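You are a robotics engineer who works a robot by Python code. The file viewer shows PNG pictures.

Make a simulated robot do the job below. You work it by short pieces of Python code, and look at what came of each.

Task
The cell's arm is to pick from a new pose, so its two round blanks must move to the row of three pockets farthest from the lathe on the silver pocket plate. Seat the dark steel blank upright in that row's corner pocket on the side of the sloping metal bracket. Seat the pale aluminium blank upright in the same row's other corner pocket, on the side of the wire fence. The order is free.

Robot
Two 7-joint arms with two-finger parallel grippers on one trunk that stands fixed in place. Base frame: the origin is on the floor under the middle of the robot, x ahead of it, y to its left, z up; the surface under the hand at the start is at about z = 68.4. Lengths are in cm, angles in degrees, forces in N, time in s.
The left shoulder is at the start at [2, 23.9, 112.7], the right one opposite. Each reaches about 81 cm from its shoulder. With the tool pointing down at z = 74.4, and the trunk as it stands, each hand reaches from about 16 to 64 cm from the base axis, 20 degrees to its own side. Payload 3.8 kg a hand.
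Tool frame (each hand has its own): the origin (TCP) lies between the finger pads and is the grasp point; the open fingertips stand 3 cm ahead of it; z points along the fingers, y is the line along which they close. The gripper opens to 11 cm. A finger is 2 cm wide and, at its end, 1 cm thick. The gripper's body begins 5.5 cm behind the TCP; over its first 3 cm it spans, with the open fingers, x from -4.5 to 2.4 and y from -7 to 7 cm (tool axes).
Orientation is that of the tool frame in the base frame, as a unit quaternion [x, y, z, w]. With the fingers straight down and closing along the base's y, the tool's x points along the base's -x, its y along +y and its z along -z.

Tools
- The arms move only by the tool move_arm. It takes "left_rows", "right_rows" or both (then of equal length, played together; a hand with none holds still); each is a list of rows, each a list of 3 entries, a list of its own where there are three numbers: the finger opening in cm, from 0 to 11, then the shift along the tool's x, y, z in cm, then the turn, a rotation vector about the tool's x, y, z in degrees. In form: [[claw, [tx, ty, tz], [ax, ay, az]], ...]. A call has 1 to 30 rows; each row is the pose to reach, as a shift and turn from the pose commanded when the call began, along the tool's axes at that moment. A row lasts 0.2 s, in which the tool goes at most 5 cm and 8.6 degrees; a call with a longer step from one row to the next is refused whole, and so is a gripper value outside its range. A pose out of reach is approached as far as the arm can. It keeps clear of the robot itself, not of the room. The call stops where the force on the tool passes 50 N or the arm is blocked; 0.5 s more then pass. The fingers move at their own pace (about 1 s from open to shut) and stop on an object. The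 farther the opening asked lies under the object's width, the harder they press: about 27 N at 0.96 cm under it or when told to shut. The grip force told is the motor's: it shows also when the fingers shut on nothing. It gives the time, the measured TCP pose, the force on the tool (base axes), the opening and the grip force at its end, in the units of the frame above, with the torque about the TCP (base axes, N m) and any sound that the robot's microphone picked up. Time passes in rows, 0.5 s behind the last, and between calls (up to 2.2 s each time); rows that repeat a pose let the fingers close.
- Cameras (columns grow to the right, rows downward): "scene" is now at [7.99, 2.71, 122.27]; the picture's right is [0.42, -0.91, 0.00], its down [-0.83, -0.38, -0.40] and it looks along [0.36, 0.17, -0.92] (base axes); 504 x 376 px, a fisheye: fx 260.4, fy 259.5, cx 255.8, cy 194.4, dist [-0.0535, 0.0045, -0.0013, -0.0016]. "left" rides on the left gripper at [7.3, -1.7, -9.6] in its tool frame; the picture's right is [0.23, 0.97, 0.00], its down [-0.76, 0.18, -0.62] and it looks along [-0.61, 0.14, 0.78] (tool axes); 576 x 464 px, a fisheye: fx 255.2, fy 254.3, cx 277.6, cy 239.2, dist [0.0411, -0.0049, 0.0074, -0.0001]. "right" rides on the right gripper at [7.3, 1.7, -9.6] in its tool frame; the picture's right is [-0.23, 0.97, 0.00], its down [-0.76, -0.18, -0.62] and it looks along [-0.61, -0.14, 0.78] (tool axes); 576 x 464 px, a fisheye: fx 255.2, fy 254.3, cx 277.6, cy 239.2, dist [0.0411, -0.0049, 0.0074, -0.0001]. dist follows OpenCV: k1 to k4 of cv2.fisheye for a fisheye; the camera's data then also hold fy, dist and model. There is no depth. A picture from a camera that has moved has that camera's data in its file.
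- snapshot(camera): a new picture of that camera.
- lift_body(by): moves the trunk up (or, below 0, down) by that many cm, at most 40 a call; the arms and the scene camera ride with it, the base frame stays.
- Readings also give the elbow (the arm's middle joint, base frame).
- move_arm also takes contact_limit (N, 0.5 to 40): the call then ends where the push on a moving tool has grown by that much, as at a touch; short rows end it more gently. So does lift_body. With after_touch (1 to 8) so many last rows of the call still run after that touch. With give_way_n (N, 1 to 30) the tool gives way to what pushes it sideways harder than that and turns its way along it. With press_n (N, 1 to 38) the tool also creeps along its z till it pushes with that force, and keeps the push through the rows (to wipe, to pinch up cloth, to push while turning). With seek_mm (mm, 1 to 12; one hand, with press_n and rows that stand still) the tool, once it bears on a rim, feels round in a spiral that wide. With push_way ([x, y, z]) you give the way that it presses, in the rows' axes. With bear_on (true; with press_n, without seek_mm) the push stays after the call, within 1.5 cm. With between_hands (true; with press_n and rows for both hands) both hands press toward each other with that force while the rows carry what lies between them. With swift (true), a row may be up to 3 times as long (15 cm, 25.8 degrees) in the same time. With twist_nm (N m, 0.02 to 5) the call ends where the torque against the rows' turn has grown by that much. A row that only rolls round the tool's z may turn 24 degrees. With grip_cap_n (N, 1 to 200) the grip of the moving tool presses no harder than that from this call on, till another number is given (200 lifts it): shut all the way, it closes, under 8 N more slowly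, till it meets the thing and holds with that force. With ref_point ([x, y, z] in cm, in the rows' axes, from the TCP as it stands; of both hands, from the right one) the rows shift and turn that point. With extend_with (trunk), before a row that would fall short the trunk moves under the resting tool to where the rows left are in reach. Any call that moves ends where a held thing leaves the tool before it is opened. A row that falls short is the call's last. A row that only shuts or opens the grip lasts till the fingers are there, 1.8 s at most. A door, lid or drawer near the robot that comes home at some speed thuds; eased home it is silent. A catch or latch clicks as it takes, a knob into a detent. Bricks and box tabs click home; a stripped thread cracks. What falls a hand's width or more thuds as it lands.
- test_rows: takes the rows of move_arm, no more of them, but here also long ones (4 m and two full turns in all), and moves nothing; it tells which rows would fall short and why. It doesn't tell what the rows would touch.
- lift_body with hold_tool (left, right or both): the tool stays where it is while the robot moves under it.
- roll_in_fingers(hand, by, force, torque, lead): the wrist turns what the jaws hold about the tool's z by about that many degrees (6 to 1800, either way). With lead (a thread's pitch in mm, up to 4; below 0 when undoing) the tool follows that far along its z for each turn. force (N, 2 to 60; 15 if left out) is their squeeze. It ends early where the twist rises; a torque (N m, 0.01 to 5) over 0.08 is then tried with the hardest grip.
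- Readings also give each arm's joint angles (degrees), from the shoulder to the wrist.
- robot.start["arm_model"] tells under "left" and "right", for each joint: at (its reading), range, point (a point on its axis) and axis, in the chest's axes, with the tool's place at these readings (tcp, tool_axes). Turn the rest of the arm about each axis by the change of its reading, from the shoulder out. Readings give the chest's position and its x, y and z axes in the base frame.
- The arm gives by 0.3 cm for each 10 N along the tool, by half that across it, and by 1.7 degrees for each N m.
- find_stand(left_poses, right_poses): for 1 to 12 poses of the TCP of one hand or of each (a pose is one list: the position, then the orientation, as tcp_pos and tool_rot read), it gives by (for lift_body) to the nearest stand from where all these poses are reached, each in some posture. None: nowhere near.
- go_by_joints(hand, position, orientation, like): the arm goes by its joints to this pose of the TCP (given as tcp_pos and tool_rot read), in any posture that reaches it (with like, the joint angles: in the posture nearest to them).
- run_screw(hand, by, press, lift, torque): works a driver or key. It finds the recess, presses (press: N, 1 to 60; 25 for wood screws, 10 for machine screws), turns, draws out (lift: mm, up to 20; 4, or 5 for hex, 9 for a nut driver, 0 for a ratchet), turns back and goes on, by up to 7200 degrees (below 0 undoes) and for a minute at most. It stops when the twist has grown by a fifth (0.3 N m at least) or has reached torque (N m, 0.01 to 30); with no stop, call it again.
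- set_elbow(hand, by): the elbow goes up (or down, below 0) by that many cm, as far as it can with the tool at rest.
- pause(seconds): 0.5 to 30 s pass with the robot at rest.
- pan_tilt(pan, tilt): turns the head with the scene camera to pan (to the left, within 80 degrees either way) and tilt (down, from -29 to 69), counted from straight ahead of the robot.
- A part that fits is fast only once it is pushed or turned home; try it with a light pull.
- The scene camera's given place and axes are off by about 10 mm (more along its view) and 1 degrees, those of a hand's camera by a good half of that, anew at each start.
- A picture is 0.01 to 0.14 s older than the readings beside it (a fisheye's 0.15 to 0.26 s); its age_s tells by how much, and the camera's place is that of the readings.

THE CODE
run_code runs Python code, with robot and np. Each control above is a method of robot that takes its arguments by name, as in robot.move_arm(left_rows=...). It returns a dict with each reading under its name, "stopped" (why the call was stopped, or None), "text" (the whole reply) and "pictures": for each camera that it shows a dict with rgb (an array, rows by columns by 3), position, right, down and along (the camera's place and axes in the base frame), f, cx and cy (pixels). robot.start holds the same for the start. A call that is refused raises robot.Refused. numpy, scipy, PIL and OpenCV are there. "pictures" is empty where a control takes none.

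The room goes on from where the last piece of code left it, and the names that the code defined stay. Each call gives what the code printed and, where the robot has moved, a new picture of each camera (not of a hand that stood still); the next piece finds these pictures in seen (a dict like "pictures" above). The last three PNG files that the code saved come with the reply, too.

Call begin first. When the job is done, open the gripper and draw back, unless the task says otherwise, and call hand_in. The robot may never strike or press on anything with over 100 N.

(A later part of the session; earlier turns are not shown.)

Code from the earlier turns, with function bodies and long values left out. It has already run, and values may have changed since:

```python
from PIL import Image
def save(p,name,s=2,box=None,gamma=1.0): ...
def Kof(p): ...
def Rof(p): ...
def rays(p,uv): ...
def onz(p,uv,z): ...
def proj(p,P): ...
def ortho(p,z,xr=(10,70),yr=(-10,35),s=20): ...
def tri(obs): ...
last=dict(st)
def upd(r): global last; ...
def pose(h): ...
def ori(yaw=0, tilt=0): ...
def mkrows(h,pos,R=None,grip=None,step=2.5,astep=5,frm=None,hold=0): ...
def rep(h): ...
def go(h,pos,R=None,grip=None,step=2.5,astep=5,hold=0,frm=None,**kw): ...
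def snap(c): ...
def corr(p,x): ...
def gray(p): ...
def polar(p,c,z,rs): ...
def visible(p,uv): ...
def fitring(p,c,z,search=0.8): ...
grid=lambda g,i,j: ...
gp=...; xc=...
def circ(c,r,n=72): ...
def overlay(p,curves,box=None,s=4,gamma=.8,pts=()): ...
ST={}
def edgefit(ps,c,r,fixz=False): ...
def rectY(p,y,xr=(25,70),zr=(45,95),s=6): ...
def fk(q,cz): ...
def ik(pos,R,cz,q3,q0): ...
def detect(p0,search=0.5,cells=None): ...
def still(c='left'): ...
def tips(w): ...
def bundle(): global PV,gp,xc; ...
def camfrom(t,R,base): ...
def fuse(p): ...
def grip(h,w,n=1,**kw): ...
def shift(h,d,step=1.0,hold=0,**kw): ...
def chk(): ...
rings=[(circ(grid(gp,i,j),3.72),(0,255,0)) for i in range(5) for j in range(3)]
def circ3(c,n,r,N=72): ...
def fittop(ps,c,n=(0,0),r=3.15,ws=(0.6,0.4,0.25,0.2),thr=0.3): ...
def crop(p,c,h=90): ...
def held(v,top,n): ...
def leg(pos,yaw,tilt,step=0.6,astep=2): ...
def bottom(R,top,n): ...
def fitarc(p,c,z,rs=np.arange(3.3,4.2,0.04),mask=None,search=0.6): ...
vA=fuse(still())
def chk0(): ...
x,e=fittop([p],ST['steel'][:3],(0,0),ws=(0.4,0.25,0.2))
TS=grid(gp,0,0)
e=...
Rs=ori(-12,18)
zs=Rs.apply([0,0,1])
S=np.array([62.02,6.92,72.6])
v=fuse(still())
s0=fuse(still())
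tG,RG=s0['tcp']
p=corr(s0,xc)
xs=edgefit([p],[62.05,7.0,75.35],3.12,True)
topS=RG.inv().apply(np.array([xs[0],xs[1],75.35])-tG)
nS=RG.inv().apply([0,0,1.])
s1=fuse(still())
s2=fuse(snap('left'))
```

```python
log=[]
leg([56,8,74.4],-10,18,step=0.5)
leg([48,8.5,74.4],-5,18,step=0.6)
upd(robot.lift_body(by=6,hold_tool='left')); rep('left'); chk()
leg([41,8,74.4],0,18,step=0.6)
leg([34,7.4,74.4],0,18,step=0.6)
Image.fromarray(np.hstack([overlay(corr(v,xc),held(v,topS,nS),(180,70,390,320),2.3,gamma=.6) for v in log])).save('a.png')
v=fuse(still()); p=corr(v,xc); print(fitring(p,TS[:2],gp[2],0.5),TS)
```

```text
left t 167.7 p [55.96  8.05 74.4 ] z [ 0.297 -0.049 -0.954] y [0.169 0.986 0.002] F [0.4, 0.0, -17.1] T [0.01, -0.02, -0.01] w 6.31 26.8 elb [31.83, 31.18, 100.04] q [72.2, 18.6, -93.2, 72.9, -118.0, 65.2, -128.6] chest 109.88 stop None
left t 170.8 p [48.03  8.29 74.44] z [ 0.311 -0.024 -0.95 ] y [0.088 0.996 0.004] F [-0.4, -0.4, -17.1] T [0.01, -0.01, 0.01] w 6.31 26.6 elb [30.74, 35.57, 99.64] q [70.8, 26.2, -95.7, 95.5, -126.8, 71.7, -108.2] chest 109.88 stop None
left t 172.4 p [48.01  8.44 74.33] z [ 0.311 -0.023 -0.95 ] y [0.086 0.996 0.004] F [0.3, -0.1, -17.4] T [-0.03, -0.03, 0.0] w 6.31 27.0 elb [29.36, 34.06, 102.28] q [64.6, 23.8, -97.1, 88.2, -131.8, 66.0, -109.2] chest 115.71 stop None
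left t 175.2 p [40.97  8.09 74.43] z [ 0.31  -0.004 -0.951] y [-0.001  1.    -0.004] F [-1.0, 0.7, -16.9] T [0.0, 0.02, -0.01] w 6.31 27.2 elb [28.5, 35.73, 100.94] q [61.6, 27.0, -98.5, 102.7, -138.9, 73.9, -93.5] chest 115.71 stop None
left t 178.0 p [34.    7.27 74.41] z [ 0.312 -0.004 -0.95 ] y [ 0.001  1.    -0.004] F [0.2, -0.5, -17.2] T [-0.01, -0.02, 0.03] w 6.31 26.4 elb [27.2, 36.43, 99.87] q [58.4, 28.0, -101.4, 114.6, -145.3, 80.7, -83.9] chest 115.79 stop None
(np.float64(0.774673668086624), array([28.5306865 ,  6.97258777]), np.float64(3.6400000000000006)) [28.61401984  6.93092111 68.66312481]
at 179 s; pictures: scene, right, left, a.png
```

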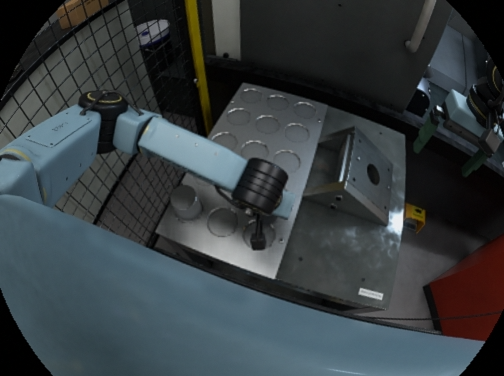

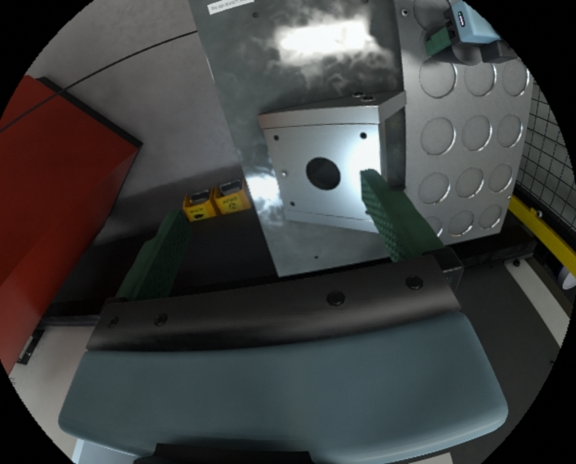

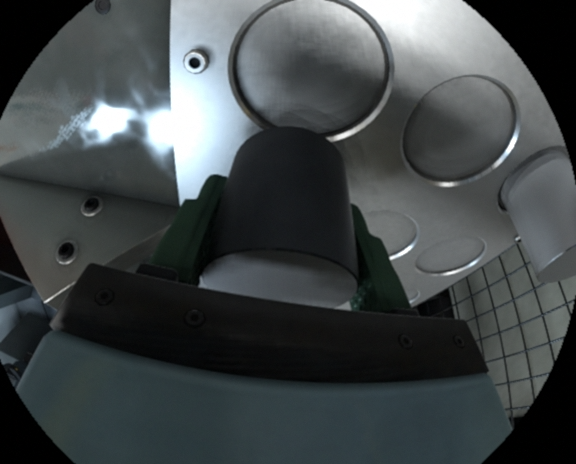

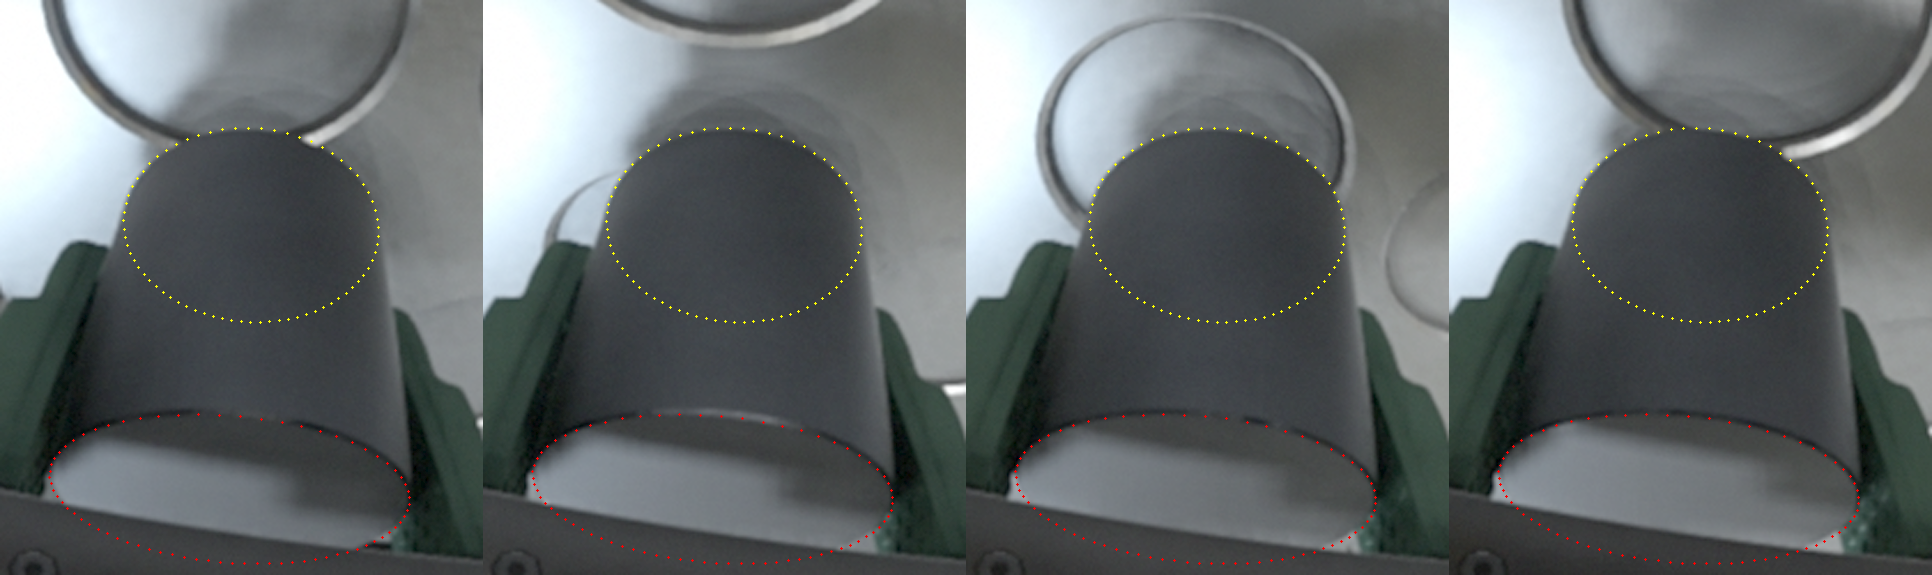

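```python
Rp=ori(0,18); off=bottom(Rp,topS,nS); print(off.round(2))
leg([28.56-off[0],6.96-off[1],74.0],0,18,step=0.4)
v=fuse(still()); p=corr(v,xc); t,R=v['tcp']
print('bottom',(t+bottom(R,topS,nS)).round(2),'axis',R.apply(nS).round(3))
print('pocket',fitarc(p,TS,gp[2],mask=lambda uv:uv[:,1]<165))
Image.fromarray(overlay(p,held(v,topS,nS)+rings,(100,0,460,300),4,gamma=.7)).save('a.png')
```

```text
[ 0.04  0.01 -4.41]
left t 181.9 p [28.43  6.91 74.05] z [ 0.308  0.004 -0.951] y [-0.001  1.     0.004] F [-0.4, -0.4, -17.8] T [-0.01, -0.01, 0.0] w 6.31 27.1 elb [26.12, 35.84, 97.79] q [55.0, 27.1, -104.6, 121.2, -150.6, 86.5, -77.1] chest 115.79 stop None
bottom [28.5   6.96 69.6 ] axis [ 0.001 -0.002  1.   ]
pocket (np.float64(0.8449399174627589), array([29.11401984,  7.00092111]), np.float64(4.18), np.float64(0.5))
at 183 s; pictures: scene, left, a.png
```

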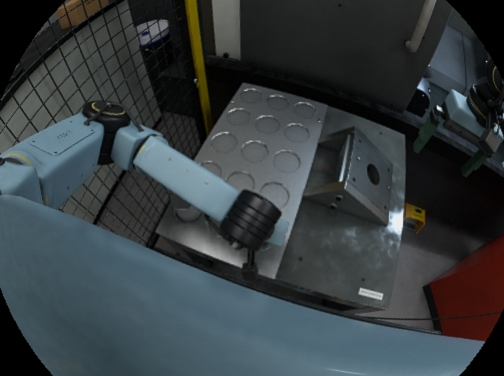

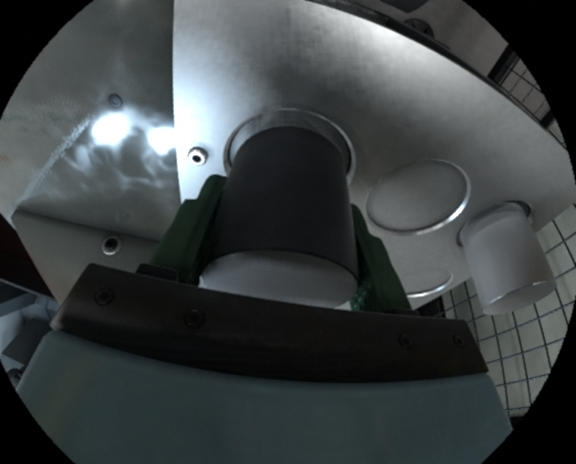

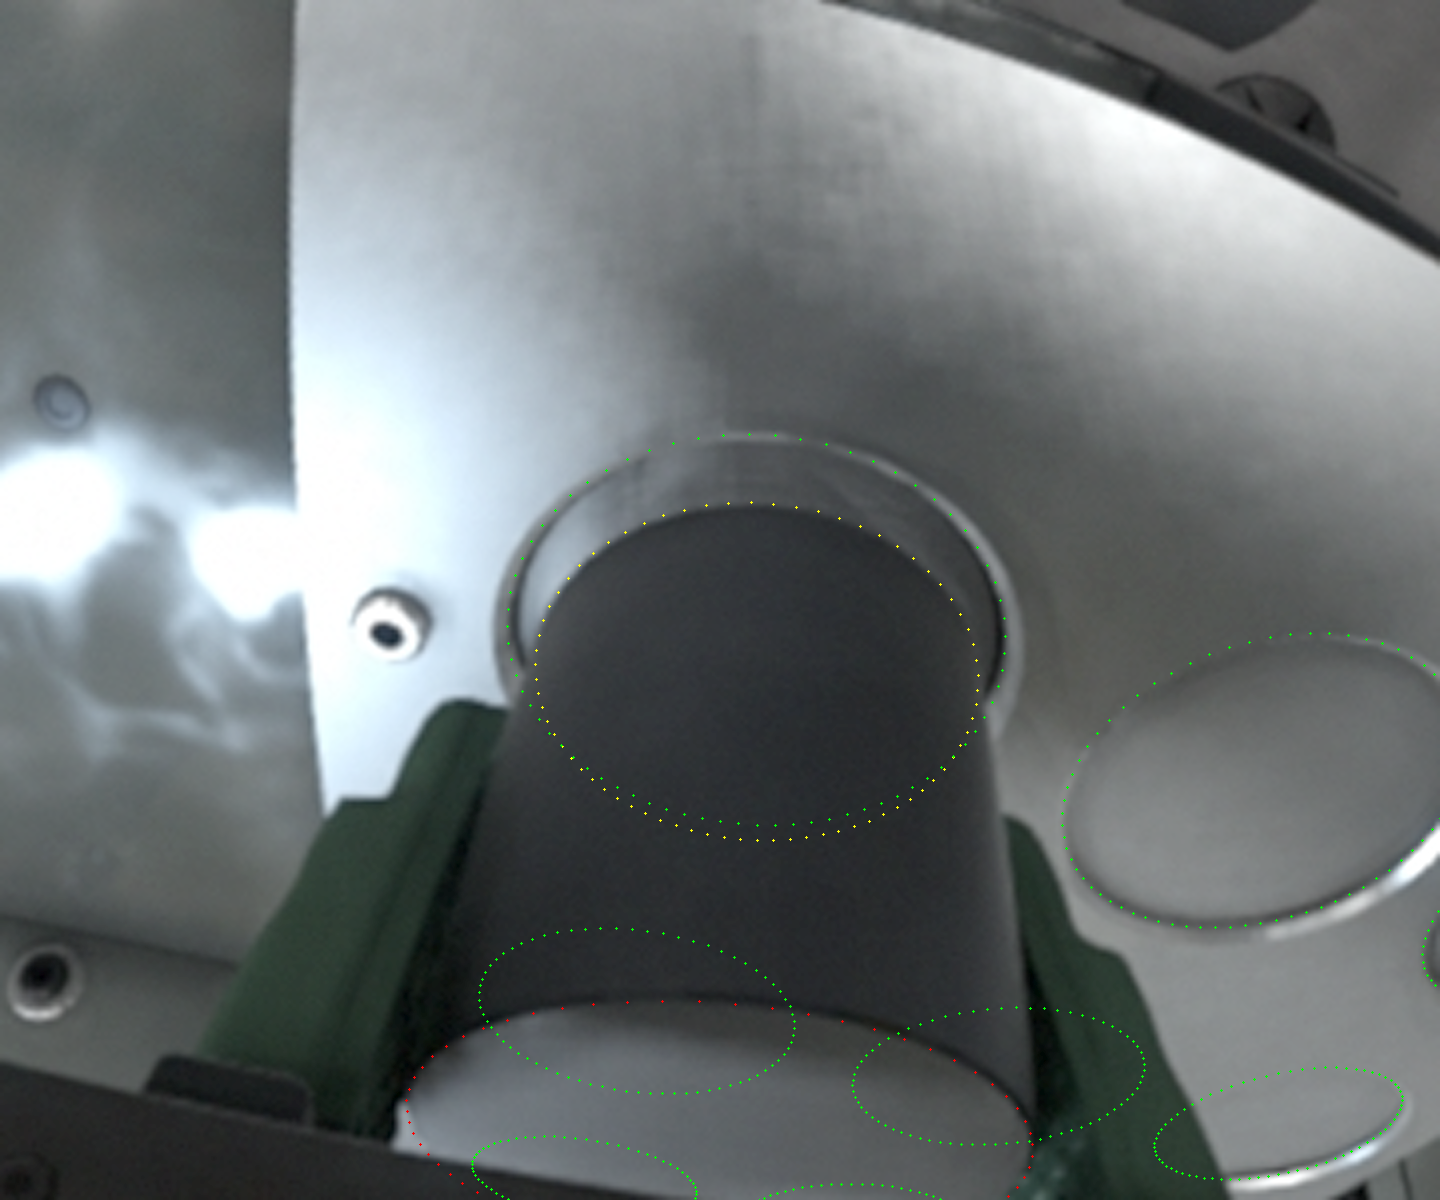

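```python
shift('left',[0.15,0,-1.75],step=0.07,contact_limit=10); print(last['text'].splitlines()[-1])
v=fuse(still()); rep('left'); p=corr(v,xc); t,R=v['tcp']
print('bottom',(t+bottom(R,topS,nS)).round(2),'top',(t+R.apply(topS)).round(2))
Image.fromarray(np.hstack([overlay(corr(s0,xc),[],(180,70,390,320),4,gamma=.6),overlay(p,[],(180,70,390,320),4,gamma=.6)])).save('a.png')
```

```text
left t 188.1 p [28.63  6.91 72.68] z [ 0.308  0.    -0.951] y [0. 1. 0.] F [0.3, 0.8, -16.1] T [-0.05, 0.0, 0.01] w 6.31 27.0 elb [25.79, 35.98, 97.56] q [54.1, 26.8, -105.4, 119.1, -151.7, 84.8, -77.3] chest 115.79 stop stopped in row 25 (left hand): the force on the tool changed by as much as was asked; the commanded pose now lies on the row's line, as far along as the tool got
stopped in row 25 (left hand): the force on the tool changed by as much as was asked; the commanded pose now lies on the row's line, as far along as the tool got
left t 188.8 p [28.63  6.9  72.68] z [ 0.308  0.002 -0.951] y [-0.     1.     0.002] F [-0.7, -0.9, -16.7] T [0.02, 0.01, 0.01] w 6.31 26.8 elb [25.79, 35.98, 97.56] q [54.1, 26.8, -105.4, 119.1, -151.6, 84.8, -77.3] chest 115.79 stop None
bottom [28.72  6.94 68.34] top [28.72  6.93 75.44]
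at 189 s; pictures: scene, left, a.png
```

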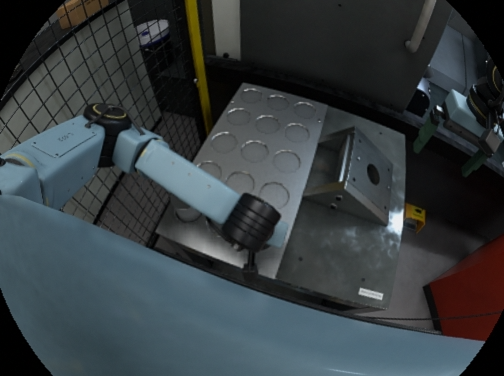

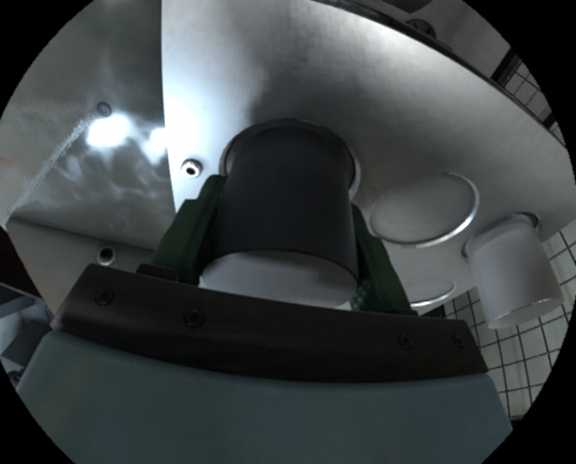

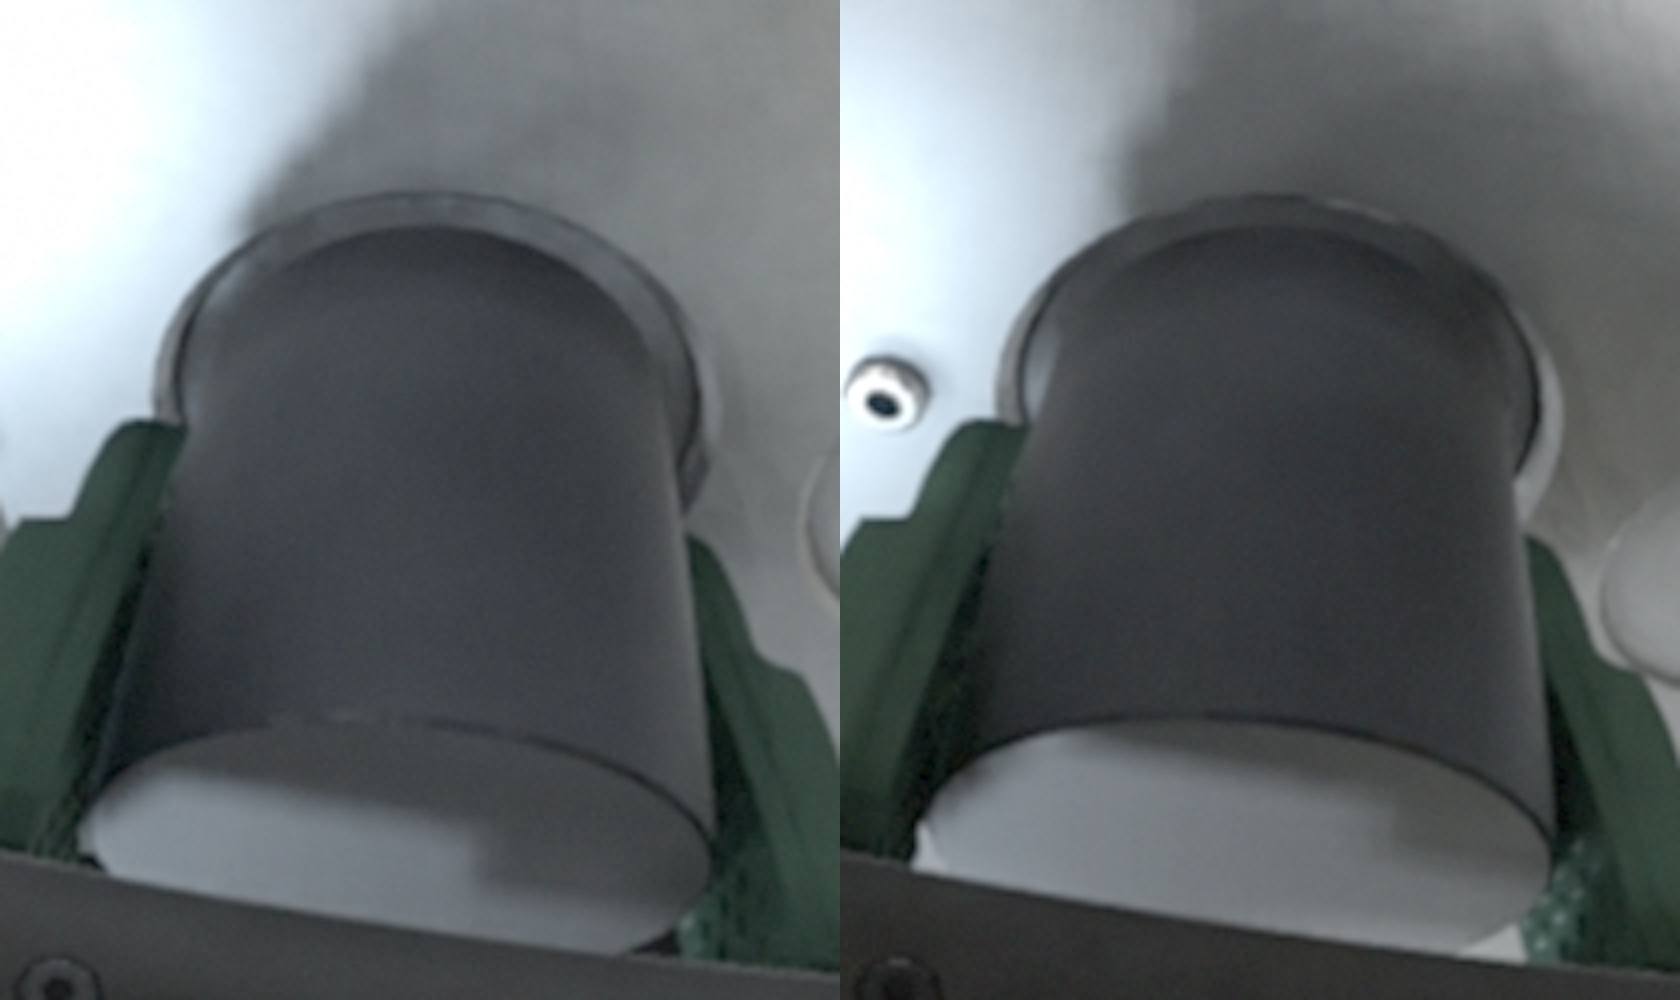

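```python
shift('left',[0,0,-0.3],step=0.06,hold=3)
grip('left',6.6); grip('left',7.8)
shift('left',[0,0,9],step=0.7); chk0()
grip('left',11)
f1=fuse(still())
upd(robot.lift_body(by=8,hold_tool='left')); rep('left'); chk0()
go('left',[31,12,86],ori(10,5),step=1.5); chk0(); f2=fuse(still())
go('left',[34,15,88],ori(35,0),step=1.5); chk0(); f3=fuse(still())
ps=[corr(v,xc) for v in (f1,f2,f3)]
xS,e=fittop(ps[:2],[28.7,6.95,75.35],(0,0),ws=(0.4,0.25,0.2)); print('steel',xS.round(3).tolist(),e)
xA,e=fittop([corr(vA,xc)]+ps[1:],[28.7,25.7,75.35],(0,0),ws=(0.4,0.25,0.2)); print('alu',xA.round(3).tolist(),e)
save(f1,'a.png',2.5,(0,0,576,330),gamma=.7); save(f2,'b.png',2.5,(0,0,576,330),gamma=.7); save(f3,'c.png',2.5,(0,0,576,330),gamma=.7)
```

```text
left t 190.4 p [28.59  6.9  72.67] z [ 0.308  0.    -0.951] y [0. 1. 0.] F [1.9, 0.7, -6.2] T [-0.2, 0.12, 0.0] w 6.31 26.7 elb [25.79, 35.98, 97.56] q [54.1, 26.8, -105.4, 119.1, -151.7, 84.7, -77.3] chest 115.8 stop None
left t 192.7 p [28.54  7.08 72.64] z [ 0.308  0.004 -0.951] y [-0.001  1.     0.004] F [-0.4, 0.0, -0.5] T [-0.05, -0.01, 0.0] w 6.61 0.2 elb [25.75, 35.88, 97.75] q [54.0, 26.9, -105.6, 119.2, -151.9, 84.7, -77.2] chest 115.78 stop None
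left t 193.2 p [28.55  7.06 72.65] z [ 0.308  0.004 -0.951] y [-0.001  1.     0.004] F [-1.0, -0.2, 1.0] T [0.01, 0.01, 0.01] w 7.79 0.1 elb [25.75, 35.88, 97.75] q [54.0, 26.9, -105.6, 119.1, -151.8, 84.7, -77.2] chest 115.78 stop None
left t 196.2 p [28.64  7.   81.35] z [ 0.308  0.002 -0.951] y [-0.     1.     0.002] F [-0.1, 0.5, 0.0] T [0.0, 0.0, 0.01] w 7.79 0.0 elb [27.73, 36.39, 101.22] q [61.3, 27.8, -99.2, 130.6, -141.2, 94.8, -75.8] chest 115.78 stop None
left t 197.0 p [28.54  7.11 81.33] z [ 0.314  0.006 -0.949] y [0.001 1.    0.006] F [0.3, -0.9, 0.0] T [0.0, -0.02, 0.01] w 10.98 0.1 elb [27.73, 36.39, 101.22] q [61.3, 27.6, -99.5, 130.7, -141.8, 95.0, -75.6] chest 115.78 stop None
left t 199.4 p [28.68  7.06 81.19] z [ 0.312  0.006 -0.95 ] y [0.001 1.    0.006] F [0.1, 0.1, 0.0] T [0.03, -0.01, 0.01] w 10.98 0.0 elb [26.26, 35.8, 105.59] q [54.7, 26.9, -105.4, 120.2, -151.4, 85.8, -76.9] chest 123.55 stop None
left t 200.9 p [30.81 11.9  86.12] z [ 0.084  0.007 -0.996] y [-0.169  0.986 -0.007] F [-0.1, 0.4, -1.0] T [-0.03, -0.01, 0.01] w 10.98 0.1 elb [25.82, 40.96, 109.8] q [60.5, 37.2, -95.2, 122.4, -127.2, 84.2, -81.6] chest 123.55 stop None
left t 203.2 p [34.06 15.03 88.03] z [ 0.001  0.003 -1.   ] y [-0.574  0.819  0.001] F [-0.7, 0.2, -0.1] T [0.01, 0.02, 0.0] w 10.98 0.0 elb [24.69, 42.94, 110.87] q [60.6, 41.6, -87.4, 117.9, -117.5, 85.5, -68.1] chest 123.55 stop None
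steel [28.447, 6.984, 75.55, 0.034, -0.006] 0.037275391977046546
alu [28.708, 25.61, 75.415, -0.03, 0.021] 0.038186107755201926
at 204 s; pictures: scene, right, left, a.png, b.png, c.png
```

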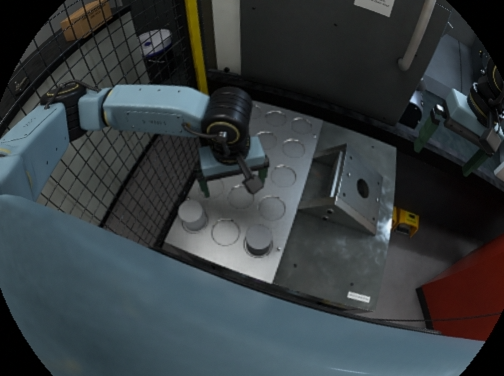

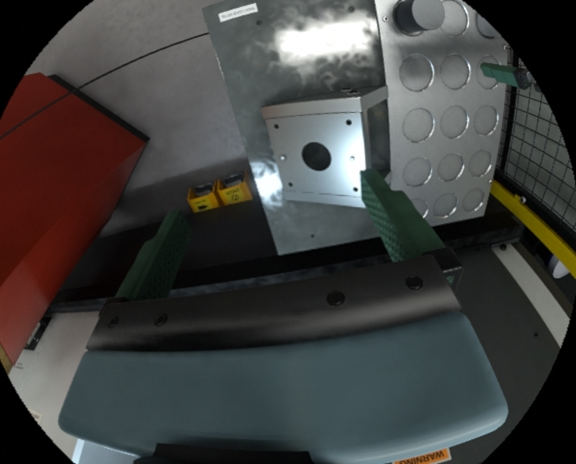

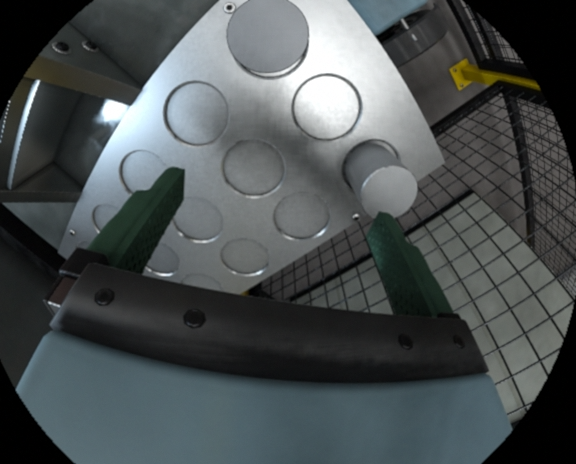

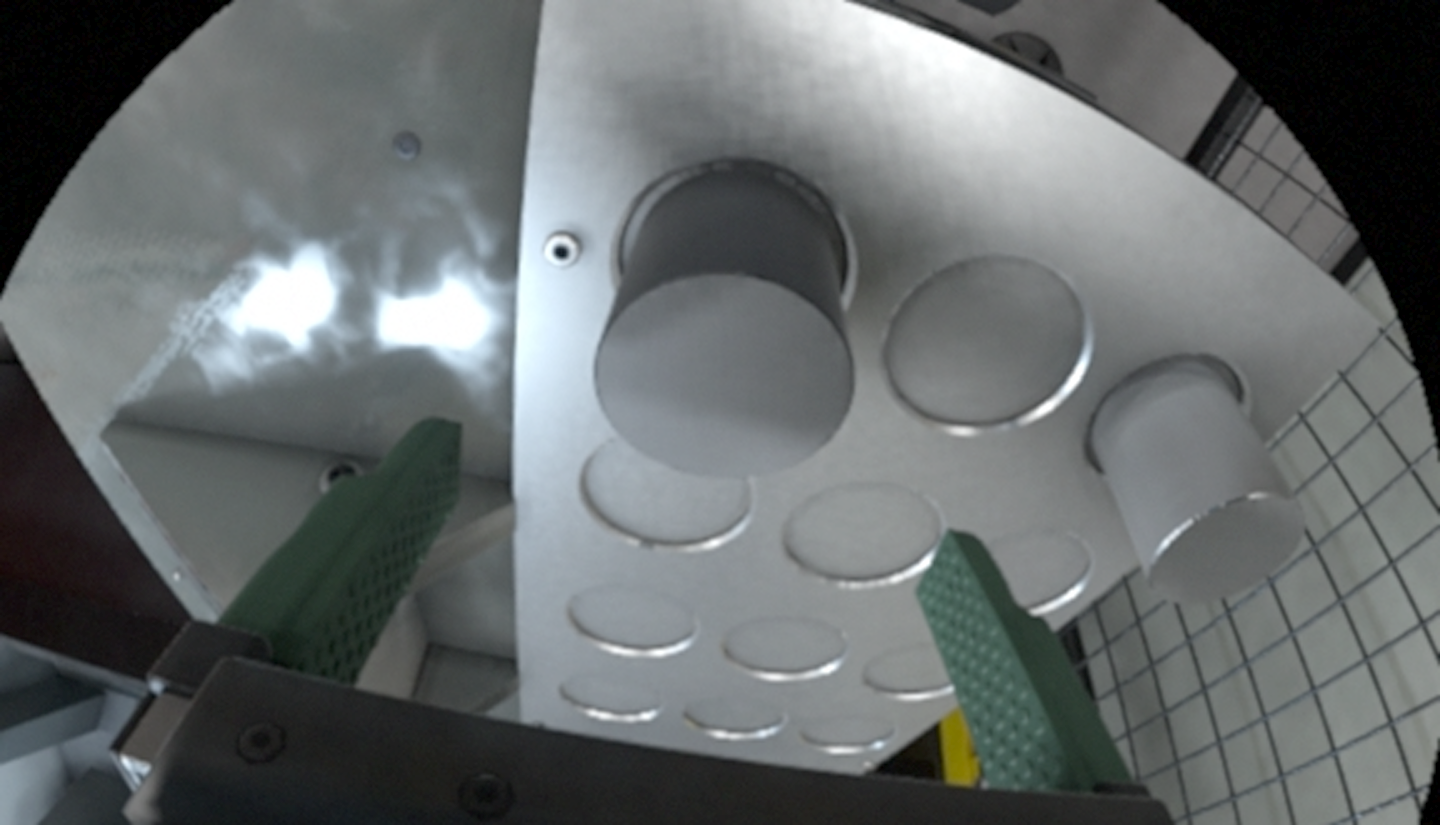

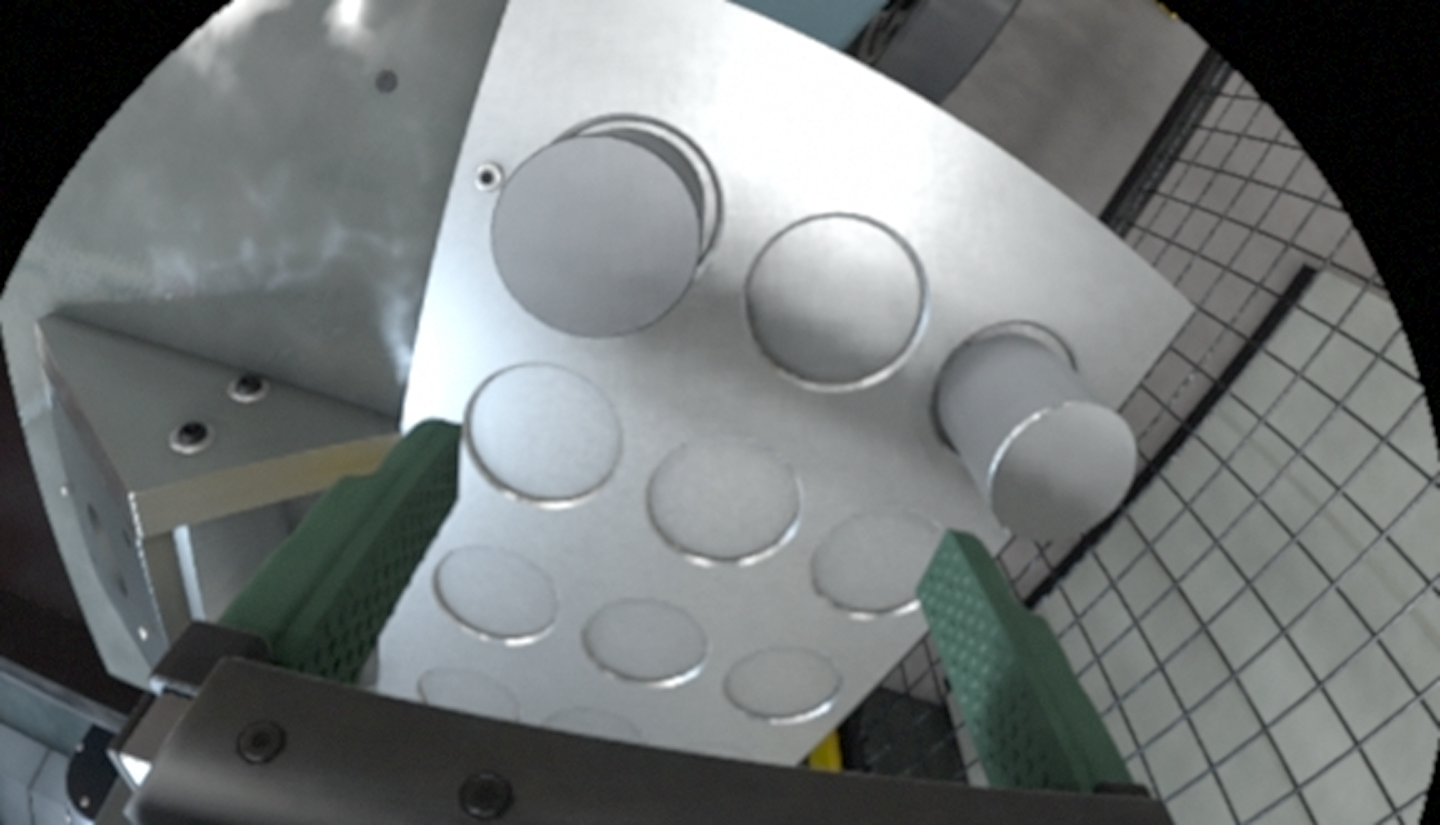

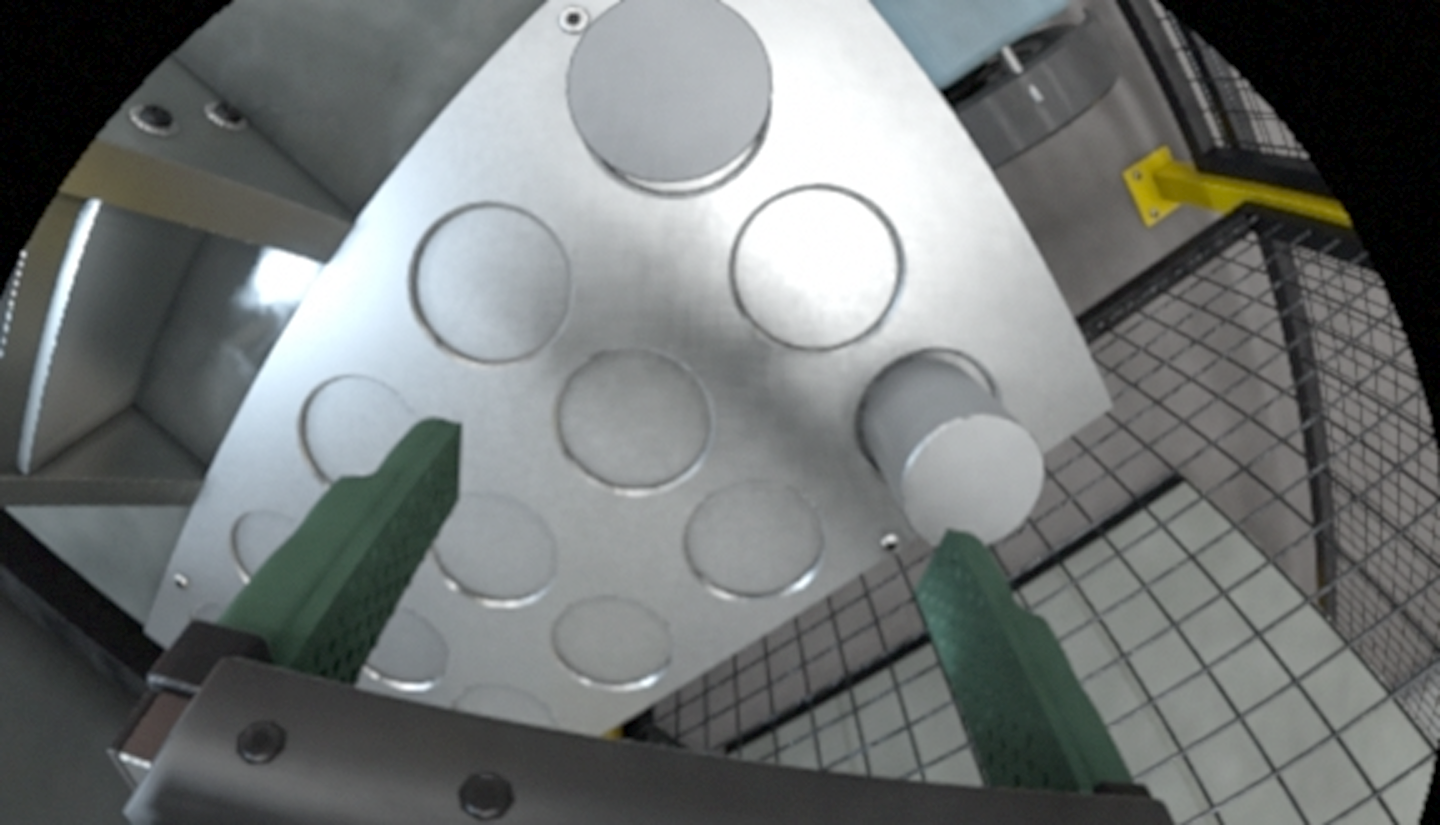

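```python
go('left',[48,14,100],ori(0,0),step=2); chk0()
upd(robot.pause(seconds=2)); s=snap('scene'); save(s,'a.png',4,(130,90,400,310),gamma=.7)
```

```text
left t 206.2 p [ 47.93  14.1  100.04] z [-0.006  0.    -1.   ] y [ 0.002  1.    -0.   ] F [0.2, -0.8, 0.3] T [0.0, 0.0, 0.03] w 10.98 0.1 elb [30.51, 38.52, 118.02] q [78.4, 31.4, -81.4, 92.1, -99.5, 93.0, -120.2] chest 123.55 stop None
at 208 s; pictures: scene, left, a.png
```

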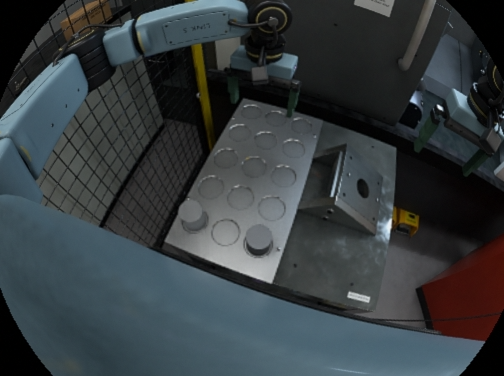

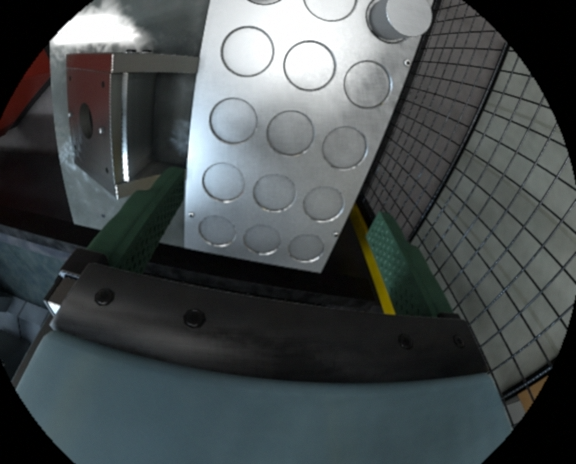

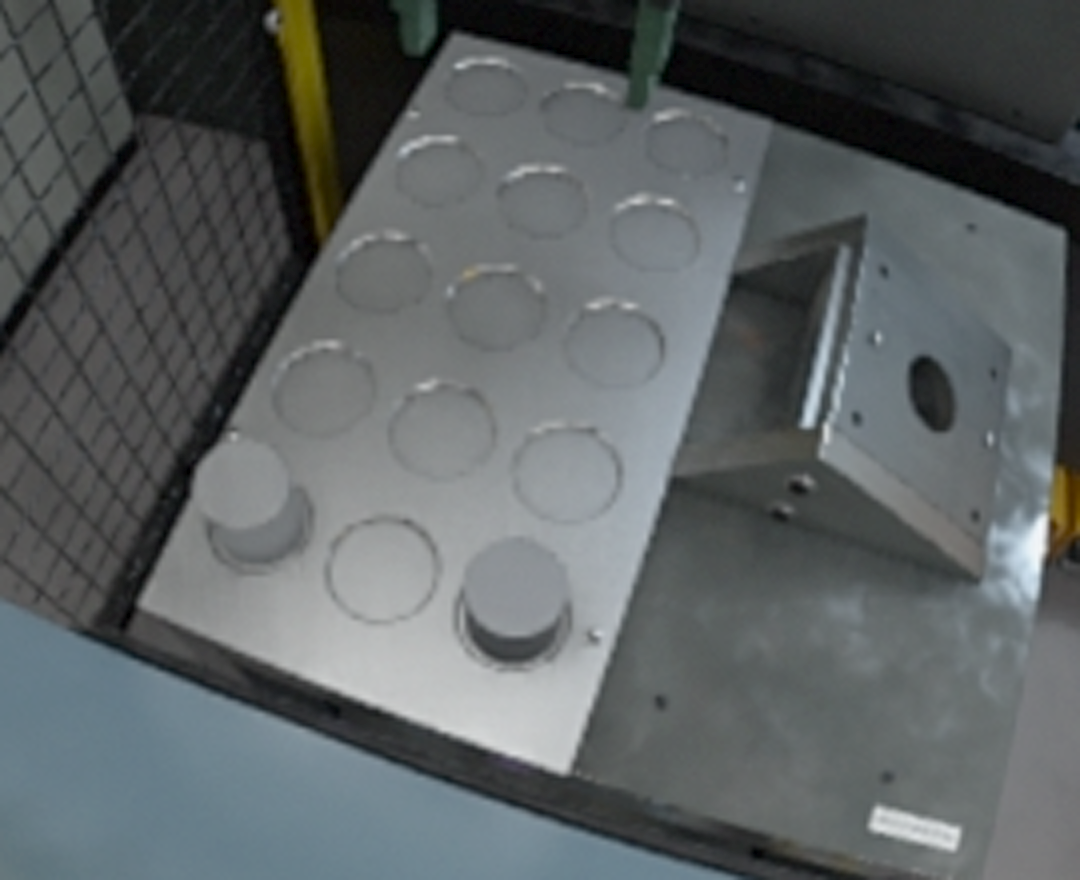

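Request:
hand_in()

```text
Handed in.
```

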